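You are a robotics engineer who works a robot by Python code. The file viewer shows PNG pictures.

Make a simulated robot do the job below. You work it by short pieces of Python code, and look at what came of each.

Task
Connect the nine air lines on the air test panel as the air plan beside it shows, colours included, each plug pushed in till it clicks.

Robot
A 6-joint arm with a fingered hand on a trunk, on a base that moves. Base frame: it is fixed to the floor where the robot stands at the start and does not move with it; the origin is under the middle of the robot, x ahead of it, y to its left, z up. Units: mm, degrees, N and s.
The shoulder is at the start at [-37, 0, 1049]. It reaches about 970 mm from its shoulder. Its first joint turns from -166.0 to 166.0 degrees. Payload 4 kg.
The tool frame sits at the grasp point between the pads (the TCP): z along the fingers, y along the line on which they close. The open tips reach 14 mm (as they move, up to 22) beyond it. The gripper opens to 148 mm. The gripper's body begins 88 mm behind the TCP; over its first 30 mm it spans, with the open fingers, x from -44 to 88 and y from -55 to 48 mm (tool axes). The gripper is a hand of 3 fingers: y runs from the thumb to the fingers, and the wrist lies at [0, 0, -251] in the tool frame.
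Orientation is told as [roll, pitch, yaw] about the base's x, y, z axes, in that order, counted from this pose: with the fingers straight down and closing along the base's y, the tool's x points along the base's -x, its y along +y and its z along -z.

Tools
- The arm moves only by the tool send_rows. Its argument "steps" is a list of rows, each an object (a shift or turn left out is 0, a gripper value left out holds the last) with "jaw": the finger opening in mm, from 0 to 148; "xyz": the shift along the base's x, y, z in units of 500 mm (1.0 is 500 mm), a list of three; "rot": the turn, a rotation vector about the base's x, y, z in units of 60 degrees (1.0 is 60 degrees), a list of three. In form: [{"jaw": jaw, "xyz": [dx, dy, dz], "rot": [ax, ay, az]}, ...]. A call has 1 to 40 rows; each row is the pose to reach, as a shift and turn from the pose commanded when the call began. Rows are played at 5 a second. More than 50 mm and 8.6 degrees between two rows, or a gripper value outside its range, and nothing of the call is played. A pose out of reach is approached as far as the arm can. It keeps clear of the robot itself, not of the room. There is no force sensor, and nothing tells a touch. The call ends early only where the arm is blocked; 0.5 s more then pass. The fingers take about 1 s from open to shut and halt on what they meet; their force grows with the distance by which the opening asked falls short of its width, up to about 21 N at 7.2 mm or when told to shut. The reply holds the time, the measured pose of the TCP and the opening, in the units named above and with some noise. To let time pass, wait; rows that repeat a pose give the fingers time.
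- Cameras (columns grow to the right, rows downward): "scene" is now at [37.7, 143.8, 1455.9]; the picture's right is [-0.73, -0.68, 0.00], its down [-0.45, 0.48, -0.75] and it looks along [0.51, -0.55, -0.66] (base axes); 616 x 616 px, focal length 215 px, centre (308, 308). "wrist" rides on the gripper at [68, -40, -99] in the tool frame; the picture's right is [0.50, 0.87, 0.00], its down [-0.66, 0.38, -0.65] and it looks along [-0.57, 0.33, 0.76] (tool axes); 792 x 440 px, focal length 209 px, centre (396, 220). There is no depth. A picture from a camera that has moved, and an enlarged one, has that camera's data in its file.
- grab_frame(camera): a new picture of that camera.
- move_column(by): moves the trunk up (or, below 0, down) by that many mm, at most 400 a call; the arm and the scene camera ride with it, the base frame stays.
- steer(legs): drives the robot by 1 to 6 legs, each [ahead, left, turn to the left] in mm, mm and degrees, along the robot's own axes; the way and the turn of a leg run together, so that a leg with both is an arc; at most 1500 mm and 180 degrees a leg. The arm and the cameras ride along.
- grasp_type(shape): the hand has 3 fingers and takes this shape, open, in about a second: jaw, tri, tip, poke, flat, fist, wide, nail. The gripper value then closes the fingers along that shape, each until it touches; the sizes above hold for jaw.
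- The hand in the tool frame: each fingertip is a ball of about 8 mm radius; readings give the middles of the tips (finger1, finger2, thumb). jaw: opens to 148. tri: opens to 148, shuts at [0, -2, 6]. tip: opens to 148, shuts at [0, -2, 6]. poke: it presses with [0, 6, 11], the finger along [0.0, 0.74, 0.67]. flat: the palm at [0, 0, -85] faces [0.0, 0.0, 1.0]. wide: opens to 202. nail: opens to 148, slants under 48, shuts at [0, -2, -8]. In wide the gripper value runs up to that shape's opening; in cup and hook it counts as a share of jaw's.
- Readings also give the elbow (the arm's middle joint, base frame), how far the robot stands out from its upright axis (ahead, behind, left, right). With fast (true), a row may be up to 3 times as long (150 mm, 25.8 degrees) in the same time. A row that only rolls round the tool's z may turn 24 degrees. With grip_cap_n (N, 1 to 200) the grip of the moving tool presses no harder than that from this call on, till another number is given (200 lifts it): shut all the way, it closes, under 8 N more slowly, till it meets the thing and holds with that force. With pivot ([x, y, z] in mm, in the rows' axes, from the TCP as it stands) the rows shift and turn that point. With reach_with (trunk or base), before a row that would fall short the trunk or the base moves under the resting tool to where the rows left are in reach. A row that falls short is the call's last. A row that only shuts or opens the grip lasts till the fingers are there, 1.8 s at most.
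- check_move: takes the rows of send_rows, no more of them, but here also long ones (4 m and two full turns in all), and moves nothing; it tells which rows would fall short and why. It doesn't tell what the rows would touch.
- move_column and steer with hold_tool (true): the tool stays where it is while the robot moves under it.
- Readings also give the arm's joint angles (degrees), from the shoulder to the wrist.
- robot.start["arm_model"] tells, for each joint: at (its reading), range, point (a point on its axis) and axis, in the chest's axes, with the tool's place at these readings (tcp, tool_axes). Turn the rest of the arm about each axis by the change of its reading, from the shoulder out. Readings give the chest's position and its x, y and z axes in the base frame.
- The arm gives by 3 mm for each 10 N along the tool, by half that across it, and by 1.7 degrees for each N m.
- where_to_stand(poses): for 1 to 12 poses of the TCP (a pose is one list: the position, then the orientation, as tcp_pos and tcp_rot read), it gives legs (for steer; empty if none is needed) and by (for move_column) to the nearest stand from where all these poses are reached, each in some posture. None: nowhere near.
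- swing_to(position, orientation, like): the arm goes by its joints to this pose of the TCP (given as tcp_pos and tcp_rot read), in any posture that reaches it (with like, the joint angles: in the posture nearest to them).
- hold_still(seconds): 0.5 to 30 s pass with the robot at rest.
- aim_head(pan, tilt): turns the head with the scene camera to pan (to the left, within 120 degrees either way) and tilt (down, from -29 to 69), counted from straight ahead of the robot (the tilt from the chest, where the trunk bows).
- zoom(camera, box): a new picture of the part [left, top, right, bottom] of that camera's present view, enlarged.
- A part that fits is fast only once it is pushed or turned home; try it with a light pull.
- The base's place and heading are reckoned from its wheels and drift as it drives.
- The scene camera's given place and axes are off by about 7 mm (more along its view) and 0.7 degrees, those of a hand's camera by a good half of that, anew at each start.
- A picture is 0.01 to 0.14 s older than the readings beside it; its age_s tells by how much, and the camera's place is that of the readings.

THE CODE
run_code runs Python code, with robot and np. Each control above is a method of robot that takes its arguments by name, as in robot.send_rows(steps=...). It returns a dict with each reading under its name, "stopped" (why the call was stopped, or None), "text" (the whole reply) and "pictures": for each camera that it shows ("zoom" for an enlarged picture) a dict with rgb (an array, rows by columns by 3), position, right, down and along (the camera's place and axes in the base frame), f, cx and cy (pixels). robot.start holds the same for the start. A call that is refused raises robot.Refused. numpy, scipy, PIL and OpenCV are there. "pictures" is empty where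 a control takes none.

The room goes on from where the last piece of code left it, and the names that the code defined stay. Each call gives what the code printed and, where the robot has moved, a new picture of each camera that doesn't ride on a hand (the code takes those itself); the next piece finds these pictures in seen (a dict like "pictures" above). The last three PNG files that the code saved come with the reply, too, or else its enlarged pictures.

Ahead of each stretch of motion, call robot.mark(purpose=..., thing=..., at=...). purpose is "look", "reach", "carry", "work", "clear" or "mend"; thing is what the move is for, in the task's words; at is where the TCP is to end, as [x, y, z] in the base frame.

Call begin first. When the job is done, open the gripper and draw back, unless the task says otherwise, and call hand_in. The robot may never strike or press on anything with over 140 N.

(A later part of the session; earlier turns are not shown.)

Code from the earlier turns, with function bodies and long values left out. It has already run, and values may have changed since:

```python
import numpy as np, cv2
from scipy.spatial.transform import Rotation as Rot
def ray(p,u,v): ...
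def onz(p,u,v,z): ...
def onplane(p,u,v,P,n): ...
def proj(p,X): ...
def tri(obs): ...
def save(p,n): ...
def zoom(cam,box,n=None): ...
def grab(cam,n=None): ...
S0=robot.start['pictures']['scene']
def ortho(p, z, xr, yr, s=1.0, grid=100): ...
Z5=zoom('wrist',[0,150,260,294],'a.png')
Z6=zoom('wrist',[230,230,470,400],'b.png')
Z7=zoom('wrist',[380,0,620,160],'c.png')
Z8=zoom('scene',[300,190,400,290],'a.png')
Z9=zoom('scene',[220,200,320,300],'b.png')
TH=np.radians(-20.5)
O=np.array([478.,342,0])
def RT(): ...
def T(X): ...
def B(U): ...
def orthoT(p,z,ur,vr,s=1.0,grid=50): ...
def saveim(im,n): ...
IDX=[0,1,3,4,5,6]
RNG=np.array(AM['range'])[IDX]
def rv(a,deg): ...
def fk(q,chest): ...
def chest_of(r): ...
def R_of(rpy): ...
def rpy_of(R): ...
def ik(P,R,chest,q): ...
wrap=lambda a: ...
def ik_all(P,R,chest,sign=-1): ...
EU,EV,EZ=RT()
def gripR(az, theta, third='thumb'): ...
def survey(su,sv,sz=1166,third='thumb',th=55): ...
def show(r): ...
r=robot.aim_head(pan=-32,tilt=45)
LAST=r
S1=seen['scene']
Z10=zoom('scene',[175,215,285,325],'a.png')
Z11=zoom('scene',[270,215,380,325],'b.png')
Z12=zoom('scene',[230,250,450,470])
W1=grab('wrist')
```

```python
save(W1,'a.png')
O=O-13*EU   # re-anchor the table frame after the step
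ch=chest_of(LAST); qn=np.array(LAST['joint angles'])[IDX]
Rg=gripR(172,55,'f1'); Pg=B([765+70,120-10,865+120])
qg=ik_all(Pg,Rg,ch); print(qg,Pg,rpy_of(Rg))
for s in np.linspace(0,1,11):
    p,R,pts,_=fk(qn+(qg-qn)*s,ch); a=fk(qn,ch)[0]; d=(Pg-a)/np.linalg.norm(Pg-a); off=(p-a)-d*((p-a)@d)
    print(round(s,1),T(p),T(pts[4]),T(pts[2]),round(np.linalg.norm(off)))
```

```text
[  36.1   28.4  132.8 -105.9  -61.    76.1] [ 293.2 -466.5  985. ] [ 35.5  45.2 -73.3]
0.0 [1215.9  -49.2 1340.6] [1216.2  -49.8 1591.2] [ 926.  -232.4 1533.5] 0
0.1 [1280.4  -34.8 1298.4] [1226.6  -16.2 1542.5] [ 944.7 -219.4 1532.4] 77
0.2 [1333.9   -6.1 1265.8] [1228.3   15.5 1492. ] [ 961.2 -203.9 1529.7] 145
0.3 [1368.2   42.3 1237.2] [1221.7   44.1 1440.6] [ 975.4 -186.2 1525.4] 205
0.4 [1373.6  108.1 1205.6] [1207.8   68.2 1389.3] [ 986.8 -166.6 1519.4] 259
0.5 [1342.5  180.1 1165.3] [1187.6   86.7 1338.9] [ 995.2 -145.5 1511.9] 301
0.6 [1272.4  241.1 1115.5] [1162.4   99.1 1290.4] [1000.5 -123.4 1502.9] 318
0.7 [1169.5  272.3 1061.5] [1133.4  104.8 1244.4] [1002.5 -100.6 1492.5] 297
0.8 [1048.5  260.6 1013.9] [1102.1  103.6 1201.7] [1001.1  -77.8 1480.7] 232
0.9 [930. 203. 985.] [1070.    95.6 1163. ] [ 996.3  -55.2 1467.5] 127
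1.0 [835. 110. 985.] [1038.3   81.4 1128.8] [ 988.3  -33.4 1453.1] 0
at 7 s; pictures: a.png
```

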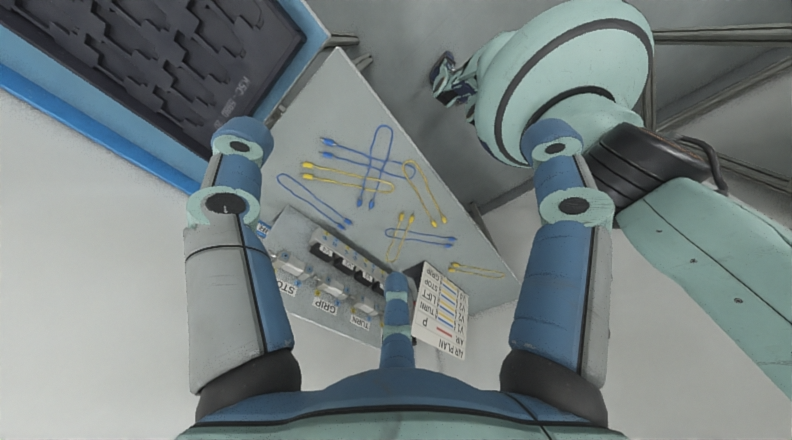

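```python
def like(q): return [float(q[0]),float(q[1]),0.0]+[float(x) for x in q[2:]]
def L(x): return [round(float(a),2) for a in x]
robot.mark(purpose='reach',thing='yellow air line plug',at=L(Pg))
try:
    r=robot.swing_to(position=L(Pg),orientation=L(rpy_of(Rg)),like=like(qg)); LAST=r; print(r['text'])
except robot.Refused as e: print('refused',e)
```

```text
t: 12.9
tcp_pos: [293.3, -467.2, 985.5]
tcp_rot: [35.3, 45.1, -73.6]
opening: 148.1
shape: jaw
fingertips: [[71.3, 41.1, 5.5], [-71.3, 40.5, 6.3], [0.1, -81.9, 6.2]]
joint angles: [36.2, 28.2, 0.0, 132.9, -105.9, -60.7, 76.2]
elbow: [105.0, -558.1, 1455.8]
trunk travel left (down, up): [-305.0, 11.0]
robot x, y, heading: [-81.1, -433.3, -0.2]
stands out: [440.0, 260.0, 361.0, 276.0]
chest position: [-122.6, -434.1, 1161.3]
chest axes: [[0.996, -0.0036, -0.0894], [0.0036, 1.0, 0.0], [0.0894, -0.0003, 0.996]]
head pan, tilt: [-32.1, 44.9]
at 13 s; pictures: scene
```

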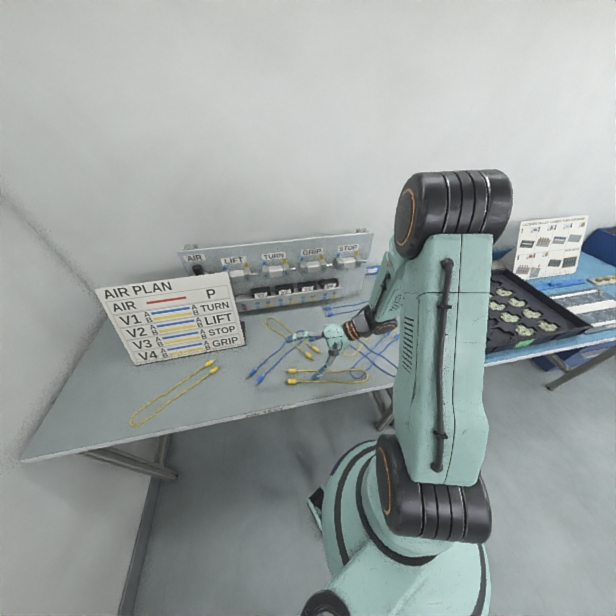

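```python
Z13=zoom('scene',[275,280,405,410],'a.png')
W2=grab('wrist','b.png')
print(proj(W2,B([765,120,863])))
c=proj(W2,B([765,100,863]))
Z14=zoom('wrist',[c[0]-90,c[1]-50,c[0]+90,c[1]+50],'c.png')
```

```text
[352.9 162.9]
at 13 s; pictures: a.png, b.png, c.png
```

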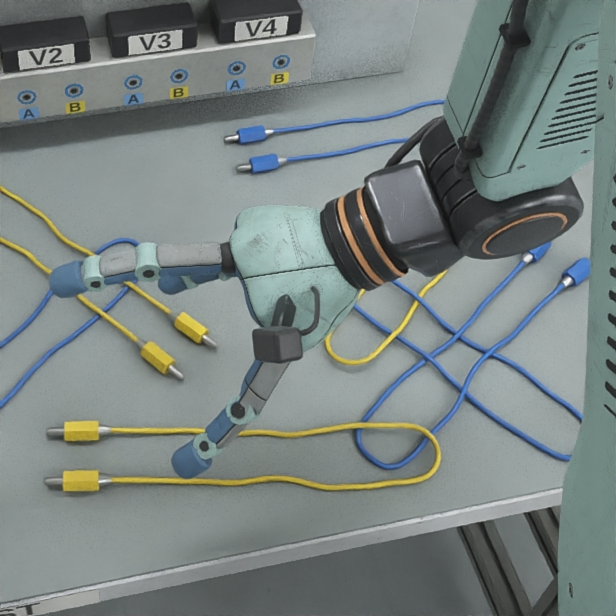

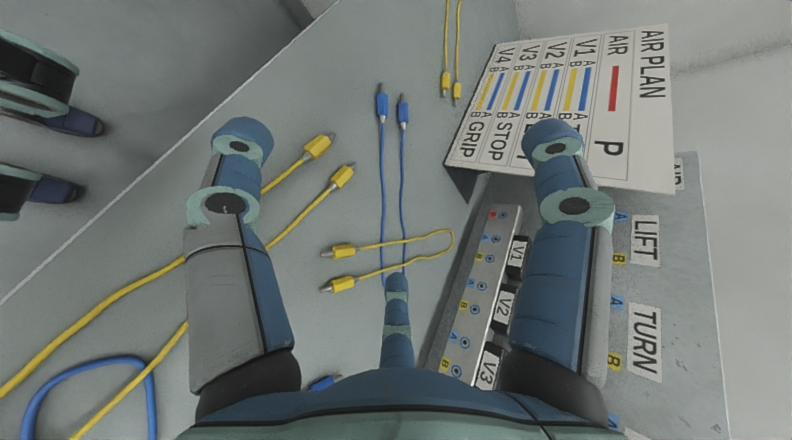

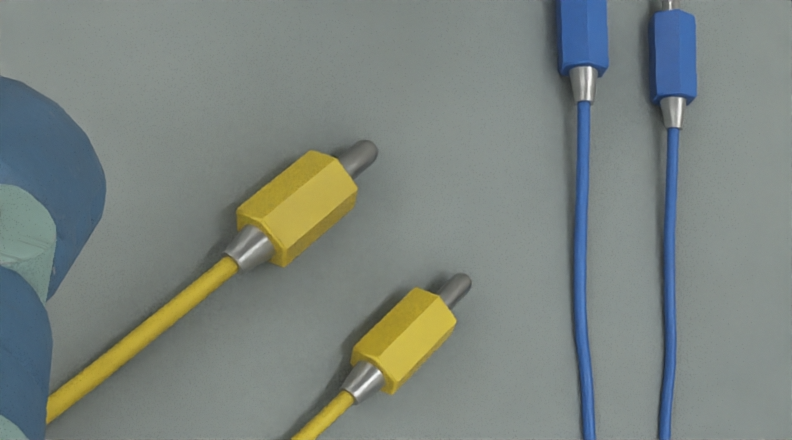

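```python
Z15=zoom('wrist',[400,195,616,315],'a.png')
Z16=zoom('wrist',[380,280,596,400],'b.png')
Z17=zoom('wrist',[170,100,330,250],'c.png')
```

```text
at 13 s; pictures: a.png, b.png, c.png
```

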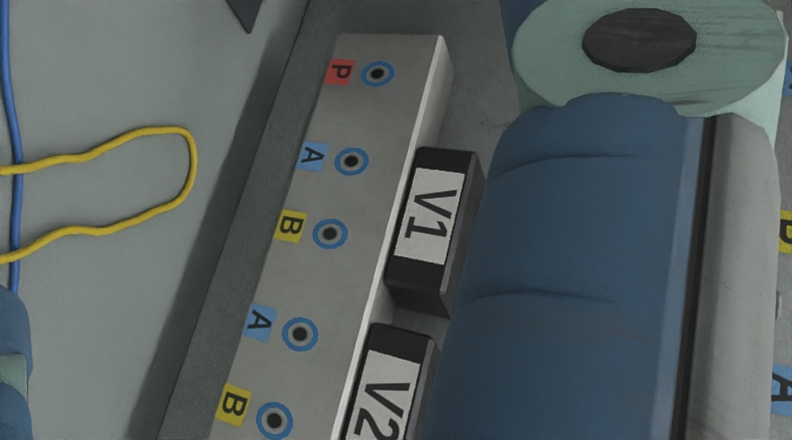

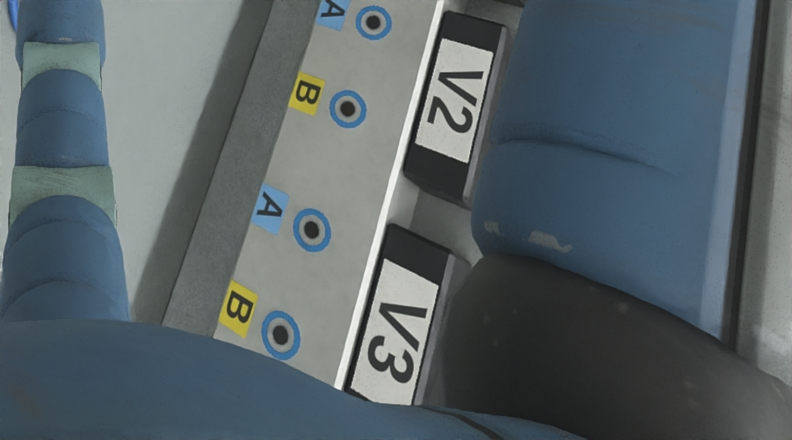

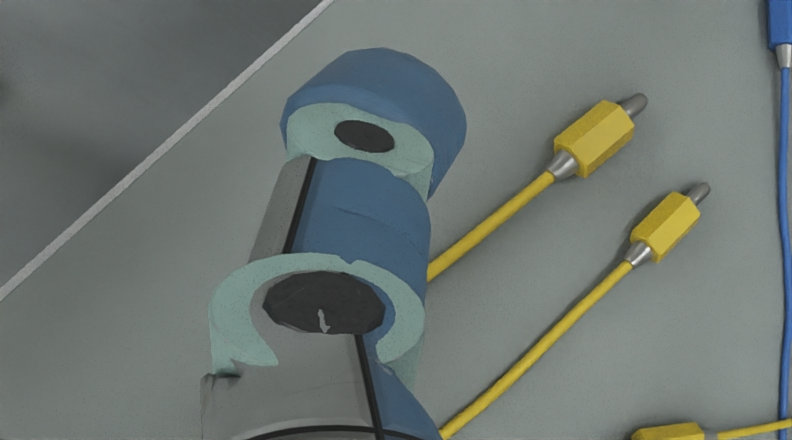

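```python
from scipy.optimize import least_squares
from scipy import ndimage as ndi
PORT={'P':(608,422,927),'V1A':(664,422,927),'V1B':(708,422,927),'V2A':(764,422,927),'V2B':(808,422,927),'V3A':(863,422,927),'V3B':(907,422,927),'V4A':(962,422,927),'V4B':(1006,422,927),
'LA':(571,422,1066),'LB':(651,422,1066),'TA':(721,422,1066),'TB':(801,422,1066),'GA':(869,422,1066),'GB':(948,422,1066),'SA':(1017,422,1066),'SB':(1097,422,1066)}
def sample(p,P):
    Q=P-p['position']; zz=Q@p['along']; zz=np.where(zz<1,1,zz)
    u=p['cx']+p['f']*(Q@p['right'])/zz; v=p['cy']+p['f']*(Q@p['down'])/zz
    return cv2.remap(p['rgb'],(u-0.5).astype('f4'),(v-0.5).astype('f4'),cv2.INTER_CUBIC)
def patch(p,C,e1,e2,half=(20,20),s=6):
    a=np.arange(-half[0]*s,half[0]*s+1)/s; b=np.arange(-half[1]*s,half[1]*s+1)/s
    A,Bb=np.meshgrid(a,b)
    return sample(p,np.array(C)+A[...,None]*e1-Bb[...,None]*e2)
def find_port(p,C,search=12,s=5):
    h=search+11
    im=patch(p,C,EU,EZ,(h,h),s).astype('f4')
    g=im.mean(2)+1; blue=(im[...,2]-im[...,0])/(g+20)
    k=np.arange(-11*s,11*s+1)/s; rr=np.hypot(*np.meshgrid(k,k))
    ring=((rr>6.0)&(rr<8.5)).astype('f4'); disc=(rr<3.3).astype('f4')
    m=(rr<5.6)
    t1=ring-ring[rr<10.5].mean(); t1[rr>=10.5]=0
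    t2=-(disc-disc[m].mean()); t2[~m]=0
    c1=cv2.matchTemplate(blue,t1,cv2.TM_CCOEFF_NORMED); c2=cv2.matchTemplate(np.log(g+10),t2,cv2.TM_CCOEFF_NORMED)
    c=c1+c2; i,j=np.unravel_index(np.argmax(c),c.shape)
    di=dj=0
    if 0<i<c.shape[0]-1 and 0<j<c.shape[1]-1:
        di=0.5*(c[i-1,j]-c[i+1,j])/(c[i-1,j]-2*c[i,j]+c[i+1,j]); dj=0.5*(c[i,j-1]-c[i,j+1])/(c[i,j-1]-2*c[i,j]+c[i,j+1])
    X=np.array(C)+EU*((j+dj)/s-search)-EZ*((i+di)/s-search)
    return X,proj(p,X),float(c1[i,j]),float(c2[i,j])
def inside(p,X,m=12):
    if (np.array(X)-p['position'])@p['along']<20: return False
    u,v=proj(p,X); H,W=p['rgb'].shape[:2]; return m<u<W-m and m<v<H-m
Z18=zoom('scene',[240,235,345,340])
OBS=[]
def collect(p,cam,ep,grp,Bf,search=12,names=None,pc=None):
    out=[]; pc=pc or p
    for k,U in PORT.items():
        if names and k not in names: continue
        C=Bf(U)
        if not inside(pc,C): continue
        X,px,c1,c2=find_port(pc,C,search)
        if c1>0.55 and c2>0.35:
            OBS.append(dict(p={a:b for a,b in p.items() if a!='rgb'},cam=cam,ep=ep,grp=grp,name=k,px=px)); out.append((k,np.round(RT()@(X-C),1)[[0,2]].tolist(),round(c1,2),round(c2,2)))
    return out
B0=lambda U:B(U)+13*EU
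for nm,p,cam,ep,g,Bf in [('Z8',Z8,'s',0,'s0',B0),('Z9',Z9,'s',0,'s0',B0),('Z5',Z5,'w',0,'w0',B0),('Z6',Z6,'w',0,'w0',B0),('Z10',Z10,'s',1,'s1',B),('Z11',Z11,'s',1,'s1',B),('Z18',Z18,'s',1,'s2',B),('Z15',Z15,'w',1,'w2',B),('Z16',Z16,'w',1,'w2',B),('W1',W1,'w',1,'w1',B)]:
    print(nm,collect(p,cam,ep,g,Bf))
saveim(np.hstack([patch(Z16,B(PORT['V3A']),EU,EZ,(25,25),8),patch(Z11,B(PORT['V3A']),EU,EZ,(25,25),8)]),'a.png')
```

```text
Z8 [('V1B', [0.6, -1.4], 0.75, 0.69), ('V2A', [0.1, -1.3], 0.75, 0.68), ('V2B', [-0.3, -1.2], 0.74, 0.67), ('V3A', [0.3, -1.0], 0.73, 0.68), ('V3B', [-0.1, -0.9], 0.72, 0.65), ('V4A', [0.4, -0.8], 0.72, 0.65), ('V4B', [0.2, -0.7], 0.71, 0.65), ('TA', [0.4, -1.8], 0.75, 0.73), ('TB', [-0.3, -1.5], 0.73, 0.76), ('GA', [1.1, -1.4], 0.71, 0.75), ('GB', [1.6, -1.2], 0.7, 0.72), ('SA', [2.0, -1.0], 0.7, 0.71), ('SB', [1.4, -0.8], 0.69, 0.72)]
Z9 [('V1A', [0.9, -1.5], 0.76, 0.68), ('V1B', [0.6, -1.4], 0.74, 0.7), ('V2A', [0.1, -1.3], 0.75, 0.67), ('LB', [0.9, -1.9], 0.76, 0.68), ('TA', [0.3, -1.8], 0.75, 0.73)]
Z5 [('V4A', [-1.7, 6.2], 0.78, 0.71), ('V4B', [-2.2, 6.2], 0.79, 0.72), ('GA', [-0.6, 5.1], 0.79, 0.76), ('GB', [-0.4, 5.1], 0.8, 0.77), ('SA', [-0.1, 5.2], 0.81, 0.78)]
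Z6 [('P', [-1.1, 6.3], 0.61, 0.69), ('V1A', [0.1, 6.3], 0.67, 0.72)]
Z10 []
Z11 []
Z18 []
Z15 []
Z16 []
W1 []
at 13 s; pictures: a.png
```

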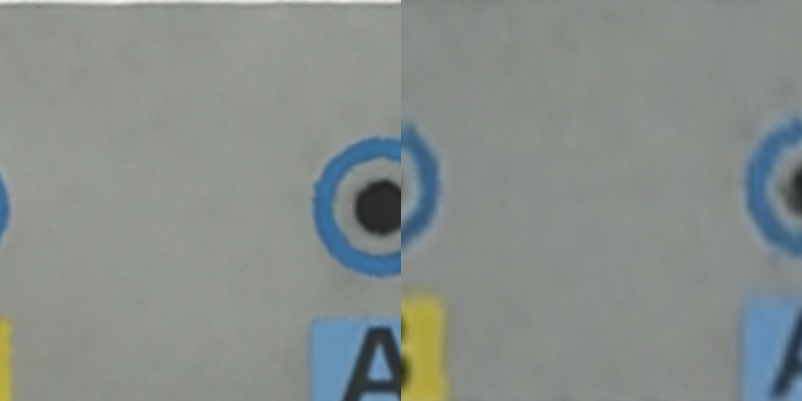

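```python
O=O+25*EU
for nm,p,cam,ep,g,Bf in [('Z10',Z10,'s',1,'s1',B),('Z11',Z11,'s',1,'s1',B),('Z18',Z18,'s',1,'s2',B),('Z15',Z15,'w',1,'w2',B),('Z16',Z16,'w',1,'w2',B),('W1',W1,'w',1,'w1',B)]:
    print(nm,collect(p,cam,ep,g,Bf))
CAL={'w':np.zeros(6),'s':np.zeros(6)}
def corr(p,c):
    Rc=np.array([p['right'],p['down'],p['along']],float).T
    Rc=Rot.from_matrix(Rc).as_matrix()
    R2=Rc@Rot.from_rotvec(np.radians(c[3:])).as_matrix()
    q=dict(p); q['position']=np.array(p['position'],float)+Rc@c[:3]; q['right'],q['down'],q['along']=R2.T
    return q
NAMES=list(PORT); PORT0=dict(PORT)
EP={0:np.array([478,342,-20.5]),1:np.array([O[0],O[1],-20.5])}
def Bep(U,e):
    t=np.radians(e[2]); Rt=np.array([[np.sin(t),-np.cos(t),0],[np.cos(t),np.sin(t),0],[0,0,1]])
    return Rt.T@np.array(U,float)+np.array([e[0],e[1],0])
EXTRA=[]
def bundle(verbose=True):
    global O,TH,EU,EV,EZ
    eps=sorted(EP); grps=sorted({o['grp'] for o in OBS}); gi={g:i for i,g in enumerate(grps)}; nN=len(NAMES)
    U0=np.array([PORT0[k] for k in NAMES],float); up=np.array([PORT0[k][2]>1000 for k in NAMES])
    def unpack(x):
        cw,cs=x[:6],x[6:12]; zl,zu,dv=x[12:15]; i=15
        dU=x[i:i+3*nN].reshape(-1,3); i+=3*nN
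        e={k:x[i+3*j:i+3*j+3] for j,k in enumerate(eps)}; i+=3*len(eps)
        gn=x[i:].reshape(-1,6)
        U=U0+dU; U[:,2]+=np.where(up,zu,zl); U[:,1]+=np.where(up,dv,0)
        return cw,cs,U,dU,e,gn,dv
    keys={}
    for o in OBS: keys.setdefault((o['grp'],id(o['p']) if False else (o['p']['f'],o['p']['cx'],o['p']['cy'])),[]).append(o)
    def res(x,raw=False):
        cw,cs,U,dU,e,gn,dv=unpack(x); r=[]
        for key,os_ in keys.items():
            o=os_[0]; pc=corr(o['p'],(cw if o['cam']=='w' else cs)+gn[gi[o['grp']]])
            for o in os_:
                X=Bep(U[NAMES.index(o['name'])],e[o['ep']]); d=(X-pc['position'])@pc['along']
                sg=np.hypot(0.12*pc['f']/d,0.5)
                r+=list((proj(pc,X)-o['px'])/sg)
        if raw: return np.array(r)
        r+=list(cw/np.array([3,3,3,.3,.3,.3]))+list(cs/np.array([5,5,7,.5,.5,.5]))
        sU=np.array([[3,0.1,0.1] if k!='AIR' else [20,20,40] for k in NAMES])
        r+=list((dU/sU).ravel())+[dv/1.0]+list((gn/np.array([.35,.35,.35,.08,.08,.08])).ravel())
        for f in EXTRA: r+=list(f(cw,cs,e))
        return np.array(r)
    x0=np.r_[CAL['w'],CAL['s'],np.zeros(3+3*nN),np.concatenate([EP[k] for k in eps]),np.zeros(6*len(grps))]
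    s=least_squares(res,x0,loss='soft_l1',f_scale=2)
    cw,cs,U,dU,e,gn,dv=unpack(s.x)
    CAL['w'],CAL['s']=cw.copy(),cs.copy()
    for k in eps: EP[k]=e[k].copy()
    for k,u in zip(NAMES,U): PORT[k]=tuple(u)
    cur=EP[eps[-1]]; O=np.array([cur[0],cur[1],0]); TH=np.radians(cur[2]); EU,EV,EZ=RT()
    sd=np.sqrt(np.diag(np.linalg.inv(s.jac.T@s.jac)))
    if verbose:
        print('rms',np.sqrt(np.mean(res(s.x,True)**2)).round(2),'n',len(OBS))
        print('w',np.round(cw,2).tolist(),'sd',np.round(sd[:6],2).tolist()); print('s',np.round(cs,2).tolist(),'sd',np.round(sd[6:12],2).tolist())
        print({k:np.round(v,2).tolist() for k,v in EP.items()}); print({k:np.round(v,1).tolist() for k,v in PORT.items()})
        print('grp max',np.abs(gn[:,:3]).max().round(2),np.abs(gn[:,3:]).max().round(2))
bundle()
```

```text
Z10 [('P', [2.1, 2.2], 0.75, 0.75), ('V1A', [3.3, 2.0], 0.75, 0.66), ('V1B', [2.6, 1.9], 0.76, 0.66), ('V2A', [1.8, 1.8], 0.75, 0.65), ('LB', [3.2, 0.7], 0.74, 0.72), ('TA', [2.2, 0.6], 0.75, 0.72)]
Z11 [('V2A', [1.8, 1.7], 0.75, 0.71), ('V2B', [1.2, 1.6], 0.75, 0.67), ('V3A', [1.6, 1.4], 0.75, 0.68), ('V3B', [1.1, 1.2], 0.74, 0.7), ('V4A', [1.5, 1.2], 0.72, 0.66), ('V4B', [1.1, 1.0], 0.74, 0.7), ('TB', [1.1, 0.5], 0.75, 0.77), ('GA', [2.4, 0.3], 0.74, 0.69), ('GB', [2.5, 0.2], 0.73, 0.73), ('SA', [2.8, 0.0], 0.73, 0.75), ('SB', [2.1, -0.1], 0.74, 0.71)]
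Z18 [('P', [2.2, 2.1], 0.74, 0.72), ('V1A', [3.3, 2.0], 0.76, 0.7), ('V1B', [2.6, 1.9], 0.76, 0.7), ('V2A', [1.9, 1.7], 0.75, 0.71), ('V2B', [1.4, 1.6], 0.75, 0.65), ('V3A', [1.7, 1.4], 0.75, 0.72), ('V3B', [1.2, 1.3], 0.76, 0.7), ('V4A', [1.6, 1.1], 0.74, 0.68), ('V4B', [1.1, 1.0], 0.74, 0.66), ('LB', [3.2, 0.8], 0.75, 0.73), ('TA', [2.2, 0.6], 0.76, 0.73), ('TB', [1.3, 0.5], 0.75, 0.78), ('GA', [2.4, 0.3], 0.74, 0.76), ('GB', [2.6, 0.2], 0.74, 0.69), ('SA', [2.9, 0.1], 0.74, 0.73)]
Z15 [('P', [-1.3, -1.2], 0.8, 0.76), ('V1A', [-0.4, -1.1], 0.82, 0.74), ('V1B', [-1.1, -1.1], 0.82, 0.7), ('V2A', [-2.0, -1.0], 0.83, 0.73)]
Z16 [('V2A', [-1.8, -1.0], 0.83, 0.49), ('V2B', [-2.6, -0.9], 0.85, 0.7), ('V3A', [-2.3, -0.8], 0.84, 0.72), ('V3B', [-2.8, -0.8], 0.84, 0.69)]
W1 []
rms 0.09 n 65
w [0.33, -0.49, 0.24, 0.06, 0.36, 0.0] sd [1.78, 1.41, 2.65, 0.12, 0.17, 0.2]
s [-2.84, -1.03, -4.07, -0.05, -0.17, 0.07] sd [2.97, 2.96, 2.81, 0.18, 0.18, 0.21]
{0: [480.26, 345.5, -20.46], 1: [482.86, 333.61, -20.81]}
{'P': [606.3, 422.0, 927.4], 'V1A': [664.0, 422.0, 927.4], 'V1B': [707.7, 422.0, 927.4], 'V2A': [763.4, 422.0, 927.4], 'V2B': [807.1, 422.0, 927.4], 'V3A': [862.7, 422.0, 927.4], 'V3B': [906.4, 422.0, 927.4], 'V4A': [962.0, 422.0, 927.4], 'V4B': [1005.7, 422.0, 927.4], 'LA': [571.0, 421.8, 1066.4], 'LB': [651.3, 421.8, 1066.4], 'TA': [720.8, 421.8, 1066.4], 'TB': [800.4, 421.8, 1066.4], 'GA': [869.9, 421.8, 1066.4], 'GB': [949.4, 421.8, 1066.4], 'SA': [1018.9, 421.8, 1066.4], 'SB': [1098.3, 421.8, 1066.4]}
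grp max 0.06 0.02
at 13 s; pictures: none, as the robot has not moved
```

```python
def C_(p):
    return corr(p,CAL['w'] if p['rgb'].shape[1]==792 else CAL['s'])
def projN(p,X):
    Q=np.asarray(X,float)-p['position']; z=Q@p['along']
    return np.stack([p['cx']+p['f']*(Q@p['right'])/z,p['cy']+p['f']*(Q@p['down'])/z],-1)
def cmask(rgb,col):
    h=cv2.cvtColor(cv2.GaussianBlur(rgb,(0,0),0.8),cv2.COLOR_RGB2HSV).astype(int); H,S,V=h[...,0],h[...,1],h[...,2]
    if col=='y': return (H>18)&(H<36)&(S>105)&(V>50)
    if col=='b': return (H>103)&(H<118)&(S>110)&(V>40)
    if col=='r': return ((H<8)|(H>170))&(S>110)&(V>40)
PL=dict(L=26.,R=8.1,nose=14.,rn=3.2,fer=10.)
def hexverts(c,f,upv,Lb=None,Rb=None,roll=0):
    Lb=Lb or PL['L']; Rb=Rb or PL['R']; s=np.cross(upv,f); s/=np.linalg.norm(s); u=np.cross(f,s)
    a=np.radians(np.arange(6)*60+roll); ring=Rb*(np.cos(a)[:,None]*s+np.sin(a)[:,None]*u)
    return np.vstack([c+f*Lb/2+ring,c-f*Lb/2+ring])
DIRS=np.array([[np.cos(a),np.sin(a)] for a in np.radians(np.arange(0,360,7.5))])
def blob(p,col,X):
    m=cmask(p['rgb'],col).astype('u1'); d=(X-p['position'])@p['along']; sc=p['f']/d
    k=max(3,int(sc*5.5)|1); mo=cv2.morphologyEx(m,cv2.MORPH_OPEN,cv2.getStructuringElement(cv2.MORPH_ELLIPSE,(k,k)))
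    n,lab,st,cen=cv2.connectedComponentsWithStats(mo)
    c=proj(p,X)
    if n<2: return None
    i=1+np.argmin(np.linalg.norm(cen[1:]-c,axis=1))
    k2=max(3,int(sc*2.4)|1)
    g=(cv2.dilate((lab==i).astype('u1'),cv2.getStructuringElement(cv2.MORPH_ELLIPSE,(k2,k2)))>0)&(m>0)
    ys,xs=np.nonzero(g); P=np.stack([xs+.5,ys+.5],1)
    return (P@DIRS.T).max(0)+0.3,sc
def fdir(az,el=0): return (EU*np.cos(np.radians(az))+EV*np.sin(np.radians(az)))*np.cos(np.radians(el))+EZ*np.sin(np.radians(el))
def drawplug(p,c,f,upv=None,roll=0,im=None,col=(255,0,0)):
    im=p['rgb'].copy() if im is None else im; upv=EZ if upv is None else upv
    V=projN(p,hexverts(c,f,upv,roll=roll))
    ln=lambda a,b:cv2.line(im,tuple(np.round((a-.5)*8).astype(int).tolist()),tuple(np.round((b-.5)*8).astype(int).tolist()),col,1,cv2.LINE_AA,3)
    for i in range(6): ln(V[i],V[(i+1)%6]); ln(V[6+i],V[6+(i+1)%6]); ln(V[i],V[6+i])
    A=projN(p,[c+f*(PL['L']/2+PL['nose']),c+f*PL['L']/2,c-f*PL['L']/2,c-f*(PL['L']/2+PL['fer'])]); ln(A[0],A[1]); ln(A[2],A[3])
    return im
views=[C_(Z14),C_(Z13),C_(Z17)]
G=[(763,118,172),(757,78,172)]
H=[[blob(p,'y',B([g[0],g[1],863])) for p in views] for g in G]
def res(x):
    r=[]
    for j in range(2):
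        u,v,az,ro=x[3+4*j:7+4*j]
        for p,(h,sc) in zip(views,H[j]):
            V=projN(p,hexverts(B([u,v,x[0]]),fdir(az),EZ,x[1],x[2],ro)); r+=list(((V@DIRS.T).max(0)-h)/sc)
    return np.array(r)
s=least_squares(res,[863,26,8,*G[0],0,*G[1],0],loss='soft_l1',f_scale=0.3); print(np.round(s.x,2).tolist(),np.std(s.fun))
x=s.x; PL['L'],PL['R']=x[1],x[2]
im=None
for j in range(2): im=drawplug(views[0],B([x[3+4*j],x[4+4*j],x[0]]),fdir(x[5+4*j]),roll=x[6+4*j],im=im)
saveim(cv2.resize(im[100:440,180:520],None,fx=2.5,fy=2.5,interpolation=cv2.INTER_CUBIC),'a.png')
```

```text
[860.2, 24.43, 7.57, 764.74, 117.44, 168.58, -3.5, 758.63, 78.47, 169.58, -1.31] 0.4085008443320119
at 13 s; pictures: a.png
```

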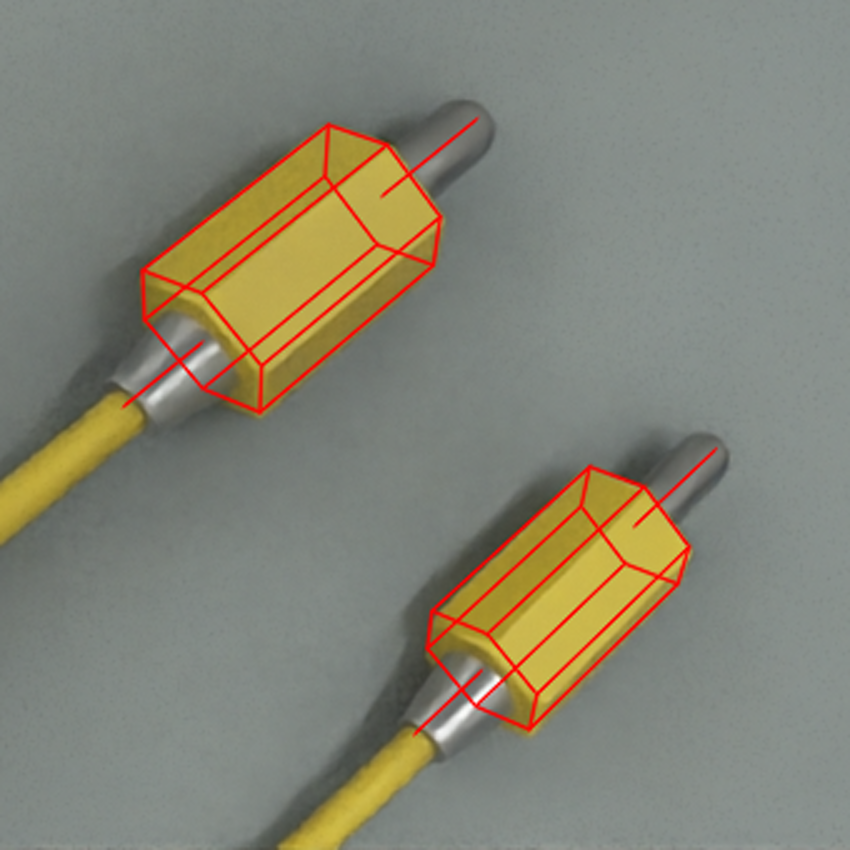

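```python
from scipy.interpolate import PchipInterpolator
PL.update(L=25.,R=7.8)
DP=np.array([-0.866,-0.5,0])
def Mtool(op):
    r=8+op/2; return DP*r/2+np.array([0,0,14-(r-45)**2/179])
M0=Mtool(21)
def pose(w):
    u,v,z,az,th,ro=w[:6]
    R=rv(fdir(az),ro)@gripR(az,th,'f1')
    return B([u,v,z])-R@M0,R
def cur(r=None):
    r=r or LAST; return np.array(r['tcp_pos'],float),R_of(r['tcp_rot'])
def curw(azref=90,r=None):
    P,R=cur(r); M=T(P+R@M0)
    s=R@np.array([-0.5,0.866,0])   # pinch line, toward the hand's right
    z=R[:,2]; best=None
    for a0 in (azref,azref+90,azref-90,azref+180):
        q=least_squares(lambda x:Rot.from_matrix(pose([0,0,0,*x])[1]@R.T).as_rotvec(),[a0,55,0])
        if q.cost<1e-9 and abs(q.x[2])<80 and -30<q.x[1]<120: best=q.x;break
    best[0]=azref+wrap(best[0]-azref)
    return np.r_[M,best]
JAW=148
def plan(wps,v=42,w=7.5,azref=None,ease=True):
    w0=np.r_[curw(wps[0][3] if azref is None else azref),JAW]
    Wp=np.array([w0]+[list(x) for x in wps],float)
    def dist(a,b):
        Pa,Ra=pose(a);Pb,Rb=pose(b)
        return max(np.linalg.norm(Pa-Pb)/v,np.degrees(Rot.from_matrix(Ra@Rb.T).magnitude())/w,abs(a[3]-b[3])/w,abs(a[6]-b[6])/28,1e-3)
    t=np.r_[0,np.cumsum([dist(a,b)**0.8 for a,b in zip(Wp[:-1],Wp[1:])])]
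    f=PchipInterpolator(t,Wp); tt=np.linspace(0,t[-1],200); D=f(tt)
    s=np.r_[0,np.cumsum([dist(a,b) for a,b in zip(D[:-1],D[1:])])]
    n=max(1,int(np.ceil(s[-1]+(1.3 if ease and s[-1]>1.2 else 0))))
    sp=np.ones(n)
    if ease and n>=3: sp[0]=0.55; sp[-1]=0.35; 
    if ease and n>=5: sp[-2]=0.8
    ss=np.cumsum(sp)/sp.sum()*s[-1]
    return f(np.interp(ss,s,tt))
def rows_of(Ws):
    P0,R0=cur(); out=[]
    for x in Ws:
        P,R=pose(x)
        out.append(dict(jaw=float(np.clip(x[6],0,148)),xyz=[float(a) for a in (P-P0)/500],rot=[float(a) for a in np.degrees(Rot.from_matrix(R@R0.T).as_rotvec())/60]))
    return out
def joints(Ws,verbose=False):
    ch=chest_of(LAST); q=np.array(LAST['joint angles'])[IDX]; Q=[]; bad=False
    for x in Ws:
        q,ok=ik(*pose(x),ch,q); Q.append(q)
        if not ok or (q<RNG[:,0]+1).any() or (q>RNG[:,1]-1).any(): bad=True
        if verbose: print(np.round(x,0),np.round(q,0),ok,T(fk(q,ch)[2][4]).round(0))
    return np.array(Q),bad
def brief(r):
    print('stop',r['stopped'],'t',r['t'],'w',curw(r=r).round(1),'op',r['opening'],'tips',r['fingertips'],'q',np.round(r['joint angles']).astype(int).tolist())
def send(rows,**kw):
    global LAST,JAW
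    r=robot.send_rows(steps=rows,**kw); LAST=r; JAW=rows[-1].get('jaw',JAW); brief(r)
    if r['stopped']: print(r['text'])
    return r
def go(wps,purpose=None,thing=None,v=42,w=7.5,azref=None,ease=True,force=False,**kw):
    Ws=plan(wps,v,w,azref,ease); Q,bad=joints(Ws)
    if (bad and not force) or len(Ws)>40:
        joints(Ws,True); raise RuntimeError('path not fine')
    if purpose: robot.mark(purpose=purpose,thing=thing,at=L(pose(Ws[-1])[0]))
    return send(rows_of(Ws),**kw)
print(curw(172))
ZT=854.0
g=np.array([764.7,117.4]); az=171.5
d=np.array([np.cos(np.radians(az)),np.sin(np.radians(az))]); m=g-6*d
r=go([[*(m-25*d),ZT+80,az,55,0,60],[*(m-8*d),ZT+42,az,55,0,38]],'reach','yellow air line plug',v=25)
W3=grab('wrist','a.png')
Z19=zoom('wrist',[300,110,498,220],'b.png')
c=proj(S1,cur()[0]); Z20=zoom('scene',[c[0]-35,c[1]-50,c[0]+65,c[1]+50],'c.png')
```

```text
[813.  107.7 972.1 172.2  54.8   0.1]
stop None t 14.8 w [778.6 115.1 896.  171.9  55.3  -0.2] op 50.0 tips [[25.9, 14.5, 5.8], [-26.0, 14.7, 5.4], [0.8, -34.9, 6.2]] q [30, 41, 0, 131, -94, -58, 64]
at 15 s; pictures: scene, a.png, b.png, c.png
```

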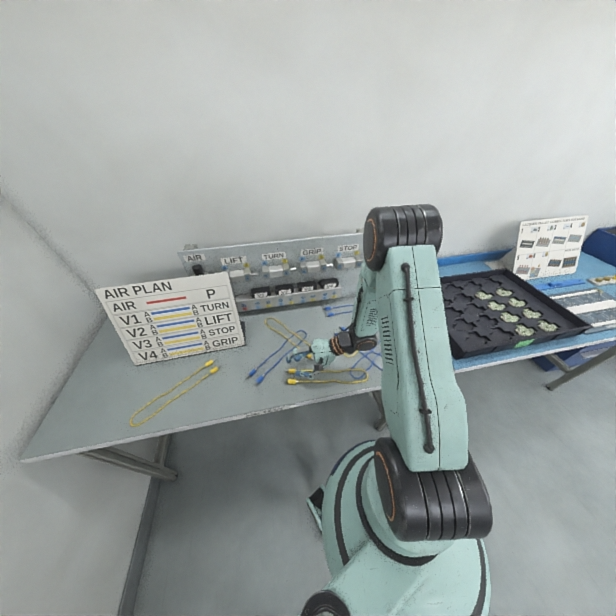

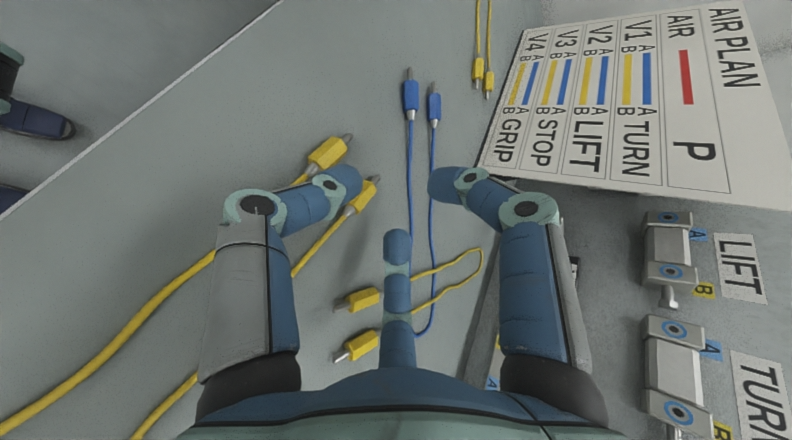

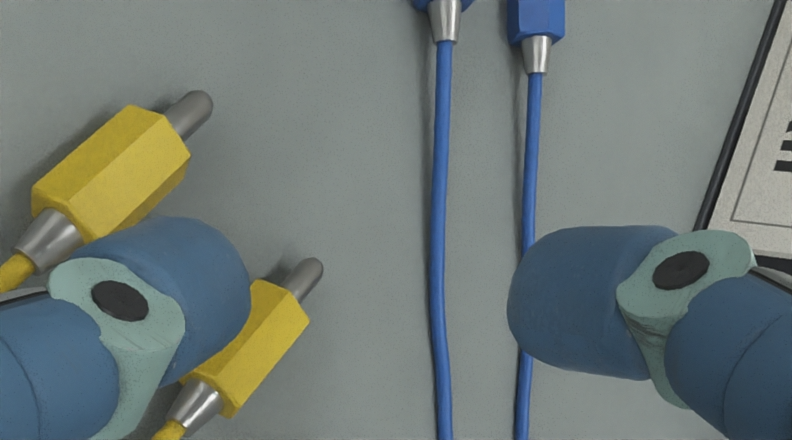

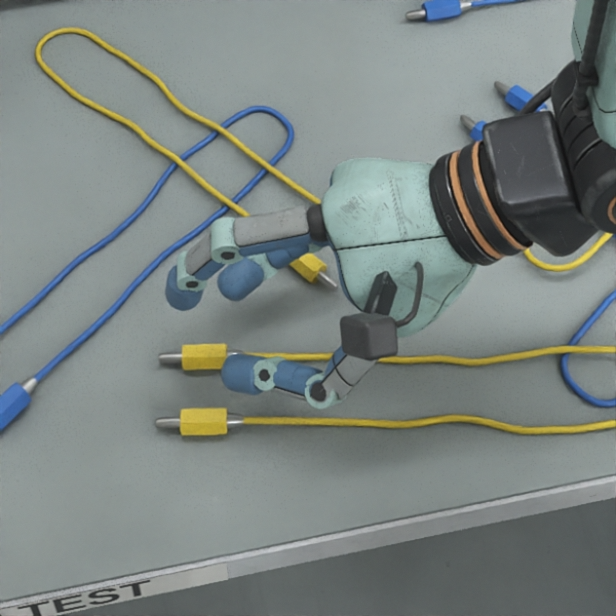

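```python
r=robot.grab_frame(camera='wrist'); print({k:v for k,v in r.items() if k!='pictures'})
r=robot.check_move(steps=[{'xyz':[0,0,0]}]); print({k:v for k,v in r.items() if k!='pictures'})
W3=grab('wrist','a.png')
Z19=zoom('wrist',[300,110,498,220],'b.png')
Z20=zoom('scene',[c[0]-35,c[1]-50,c[0]+65,c[1]+50],'c.png')
```

```text
{'stopped': None, 'text': 'taken', 'taken': ''}
{'stopped': None, 'text': 'every row is in reach\nfingertips at the last pose, as now bent (base frame): [[323.0, -419.0, 928.0], [332.0, -451.0, 894.0], [288.0, -427.0, 893.0]]', 'every row is in reach': '', 'fingertips at the last pose, as now bent (base frame)': [[323.0, -419.0, 928.0], [332.0, -451.0, 894.0], [288.0, -427.0, 893.0]]}
at 15 s; pictures: scene, a.png, b.png, c.png
```

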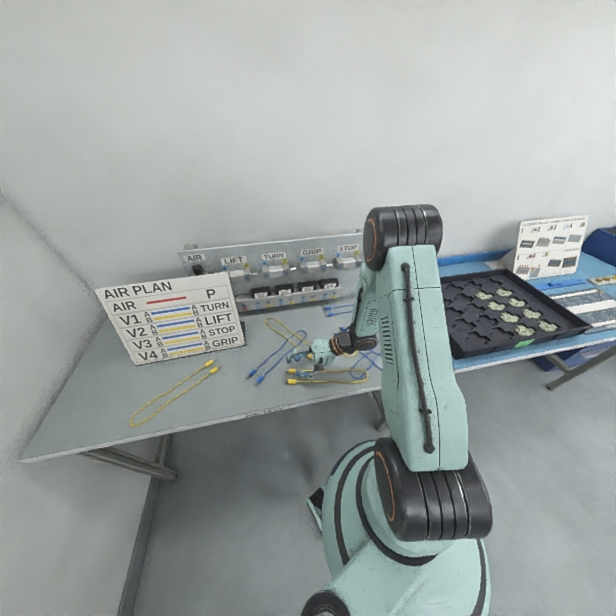

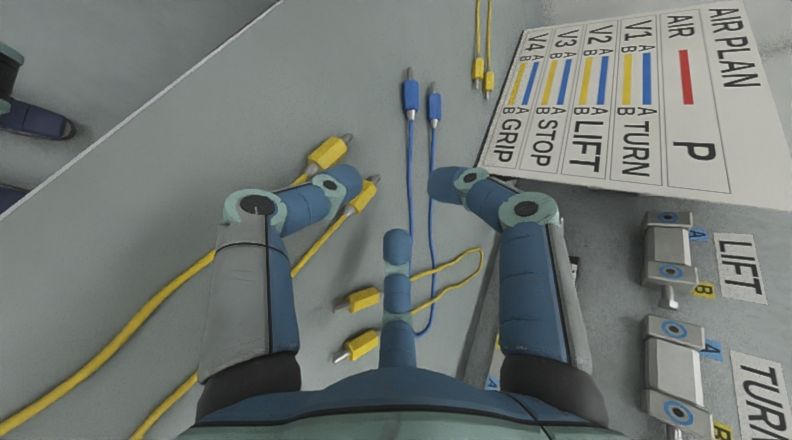

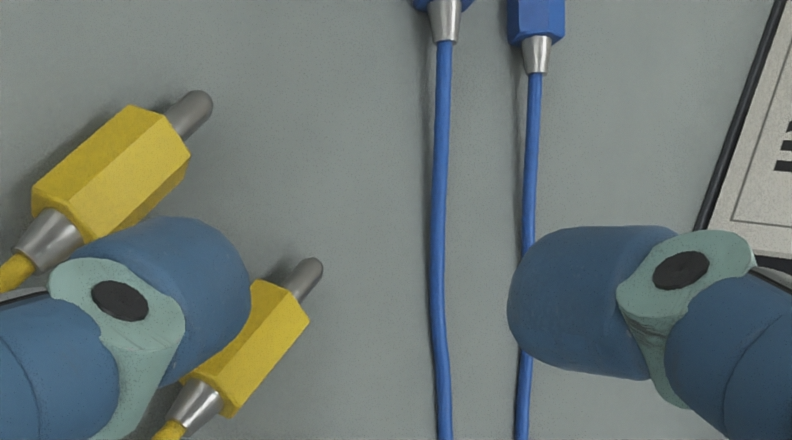

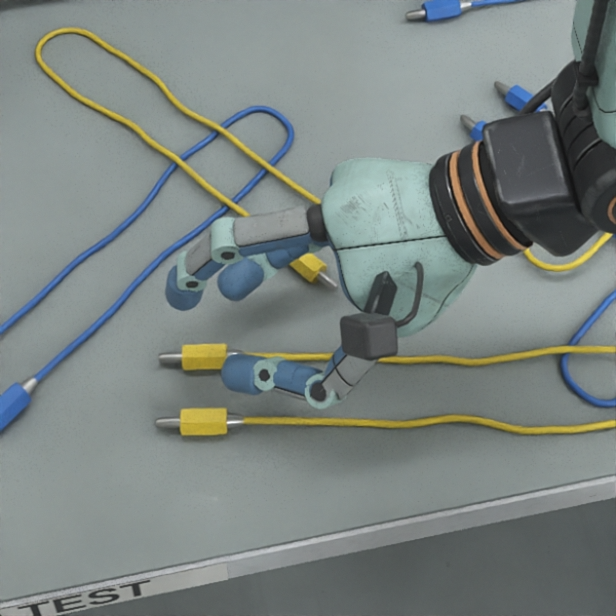

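```python
def tool(X,r=None):
    P,R=cur(r); return R.T@(np.array(X)-P)
def tips_now():
    r=robot.check_move(steps=[{'xyz':[0,0,0]}]); return np.array([v for k,v in r.items() if k.startswith('fingertips')][0])
print([tool(x) for x in tips_now()])
for nm,o in dict(th_dist=[(Z20,264,374),(Z19,119,301)],th_mid=[(Z20,317,391),(W3,255,205)],f1_dist=[(Z20,193,284),(Z19,680,270)],f1_mid=[(Z20,228,255),(W3,525,208)]).items():
    X,e=tri([(C_(p),u,v) for p,u,v in o]); t=tool(X); print(nm,t,e,T(X))
    a=np.array([0,-1,0.]) if nm[:2]=='th' else -DP
    print('   radial',t@a,'z',t[2])
p=C_(Z19); im=p['rgb'].copy()
for X in tips_now():
    c=proj(p,X); d=(X-p['position'])@p['along']; cv2.circle(im,tuple(c.astype(int).tolist()),int(8*p['f']/d),(255,0,0),1)
saveim(im,'a.png')
p=C_(Z20); im=p['rgb'].copy()
for X in tips_now():
    c=proj(p,X); d=(X-p['position'])@p['along']; cv2.circle(im,tuple(c.astype(int).tolist()),int(8*p['f']/d),(255,0,0),1)
saveim(cv2.resize(im[200:460,140:400],None,fx=3,fy=3,interpolation=cv2.INTER_CUBIC),'b.png')
```

```text
[array([23.8, 14. ,  7. ]), array([-23.8,  13.5,   7. ]), array([  0.5, -30.4,   7.2])]
th_dist [ 11.9 -38.9 -15.3] [0.3, 0.3] [793.5  73.  910.4]
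   radial 38.85118968803143 z -15.2533056384447
th_mid [ 13.2 -56.9 -43.5] [0.6, 0.6] [818.6  52.9 919.9]
   radial 56.9433053637926 z -43.47224670696833
f1_dist [ 46.1  15.7 -11.7] [0.1, 0.1] [762.8 107.7 955.2]
   radial 47.779451273095205 z -11.718725890229942
f1_mid [ 55.4  20.5 -42.6] [0.1, 0.1] [782.  104.4 981.4]
   radial 58.245689735251446 z -42.576795946221026
at 15 s; pictures: scene, a.png, b.png
```

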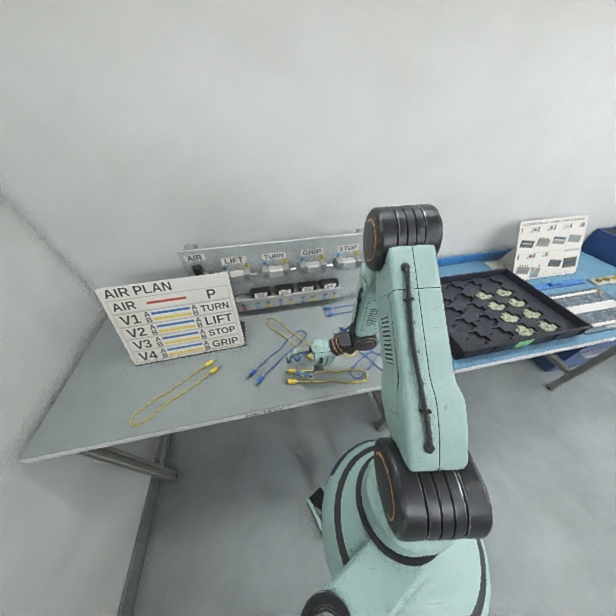

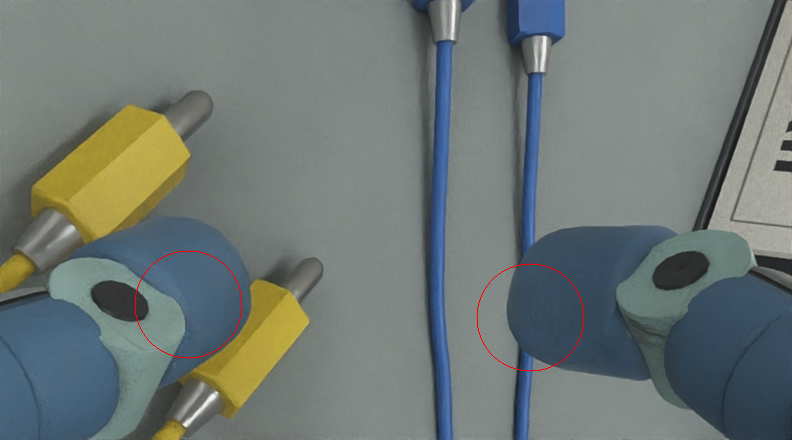

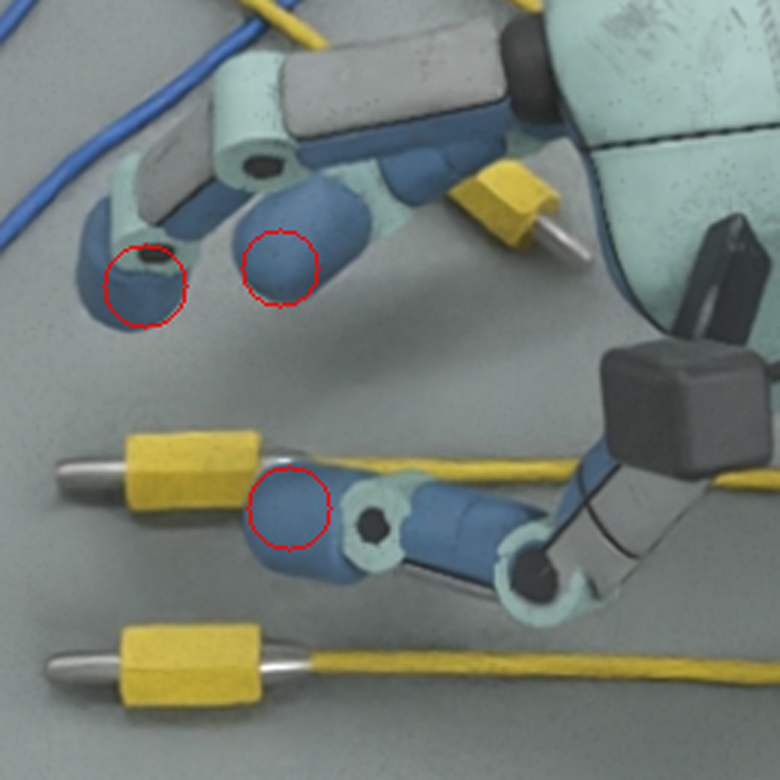

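```python
Z21=zoom('wrist',[590,200,750,345],'a.png')
print(collect(Z21,'w',1,'w3',B,pc=C_(Z21),search=8))
def symfix(cw,cs,e):   # the hand's own symmetry in the hand camera
    return [(cw[0]+np.radians(cw[4])*55+0.95)/0.5]
EXTRA[:]=[symfix]
bundle()
def fitplug(views,col,g,z=None,fitz=False,fixroll=True):
    z=z or ZT+6.75
    H=[blob(p,col,B([g[0],g[1],z])) for p in views]
    def res(x):
        r=[]
        for p,(h,sc) in zip(views,H):
            V=projN(p,hexverts(B([x[0],x[1],x[3]]),fdir(x[2]),EZ)); r+=list(((V@DIRS.T).max(0)-0.12*sc-h)/sc)
        return np.r_[r,(x[3]-z)*(0.01 if fitz else 30)]
    s=least_squares(res,[*g,z],loss='soft_l1',f_scale=0.3); return s.x,round(float(np.std(s.fun)),2)
for vs in ([Z14,Z19],[Z14,Z20],[Z19,Z20],[Z14,Z19,Z20]):
    print(fitplug([C_(p) for p in vs],'y',(758,78,171),fitz=True))
print(fitplug([C_(p) for p in (Z14,Z20)],'y',(764,117,171),fitz=True))
saveim(np.hstack([orthoT(C_(p),861,(730,810),(60,140),5,10) for p in (Z14,Z19,Z20)]),'b.png')
```

```text
[('LA', [-0.3, 1.4], 0.8, 0.58), ('LB', [-1.0, 1.3], 0.83, 0.66), ('TA', [-1.0, 1.2], 0.85, 0.67)]
rms 0.1 n 68
w [-1.18, -0.24, 1.22, 0.07, 0.39, -0.05] sd [0.53, 1.24, 2.55, 0.11, 0.14, 0.17]
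s [-2.08, -0.93, -3.63, -0.07, -0.24, 0.0] sd [2.7, 2.93, 2.67, 0.17, 0.15, 0.18]
{0: [480.96, 345.02, -20.4], 1: [481.53, 333.59, -20.71]}
{'P': [606.2, 422.0, 926.4], 'V1A': [663.9, 422.0, 926.4], 'V1B': [707.6, 422.0, 926.4], 'V2A': [763.3, 422.0, 926.4], 'V2B': [807.0, 422.0, 926.4], 'V3A': [862.7, 422.0, 926.4], 'V3B': [906.4, 422.0, 926.3], 'V4A': [962.1, 422.0, 926.4], 'V4B': [1005.8, 422.0, 926.4], 'LA': [571.7, 421.6, 1065.7], 'LB': [651.2, 421.6, 1065.6], 'TA': [720.7, 421.6, 1065.6], 'TB': [800.3, 421.6, 1065.6], 'GA': [869.8, 421.6, 1065.6], 'GB': [949.3, 421.6, 1065.6], 'SA': [1018.8, 421.6, 1065.6], 'SB': [1098.2, 421.6, 1065.6]}
grp max 0.14 0.06
(array([757. ,  79.3, 168.6, 856.4]), 0.85)
(array([758.6,  78.5, 169.7, 858.1]), 0.3)
(array([758.3,  78.3, 167.5, 859.3]), 0.82)
(array([758.4,  78.6, 168.9, 858.5]), 0.81)
(array([764.7, 117.8, 169.5, 858.2]), 0.62)
at 15 s; pictures: a.png, b.png
```

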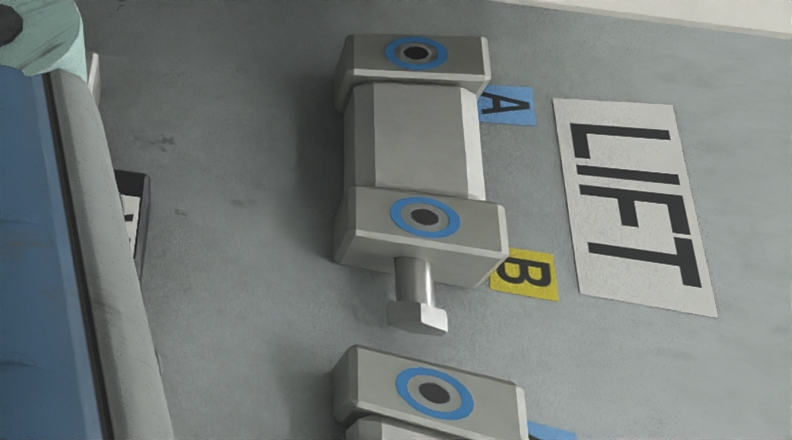

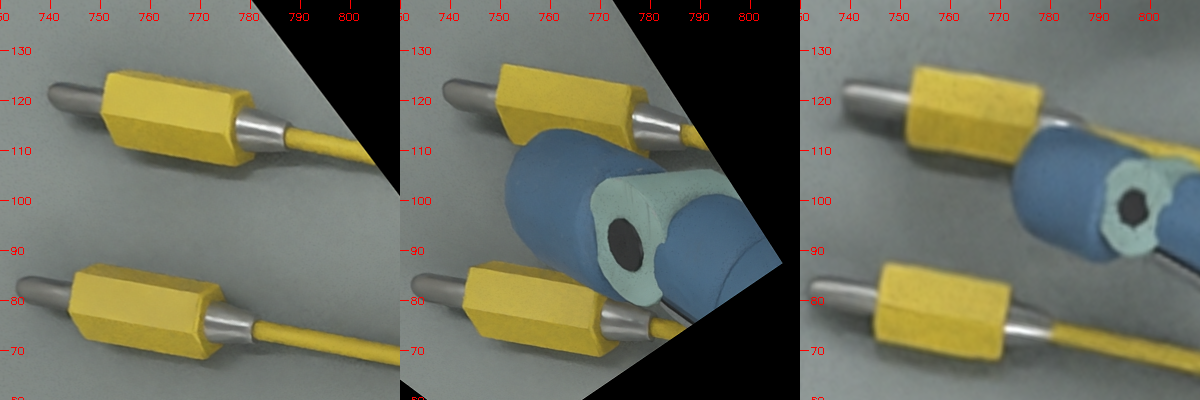

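```python
ZT=852.0
M0=np.array([-7.7,-5.3,7.0])
g=np.array([764.7,117.7]); az=170
d=np.array([np.cos(np.radians(az)),np.sin(np.radians(az))]); m=g-8*d
r=go([[*m,ZT+22,az,55,0,29],[*m,ZT+13,az,55,0,29]],'reach','yellow air line plug',v=10)
def look(wn='a.png',sn='b.png',half=30,wb=(300,150,498,260)):
    a=zoom('wrist',wb,wn)
    c=proj(C_(seen['scene']),cur()[0]+cur()[1]@M0); b=zoom('scene',[c[0]-50,c[1]-50,c[0]+50,c[1]+50])
    k=int(308-half*6.16); 
    if sn: saveim(cv2.resize(b['rgb'][k:616-k,k:616-k],(616,616),interpolation=cv2.INTER_CUBIC),sn)
    return a,b
Z22,Z23=look()
print([T(x) for x in tips_now()],[tool(x) for x in tips_now()])
```

```text
stop None t 16.3 w [771.2 116.2 865.  169.9  54.8  -0.1] op 29.0 tips [[18.4, 10.9, 5.2], [-19.3, 11.1, 5.5], [-0.1, -21.9, 6.0]] q [28, 46, 0, 130, -88, -57, 60]
[array([756.2, 119.6, 891. ]), array([777.1, 135. , 864. ]), array([771. ,  97.4, 864. ])] [array([17.9, 10.4,  4.6]), array([-19.5,  10.5,   5.6]), array([ -0.7, -22.6,   5.1])]
at 16 s; pictures: scene, a.png, b.png
```

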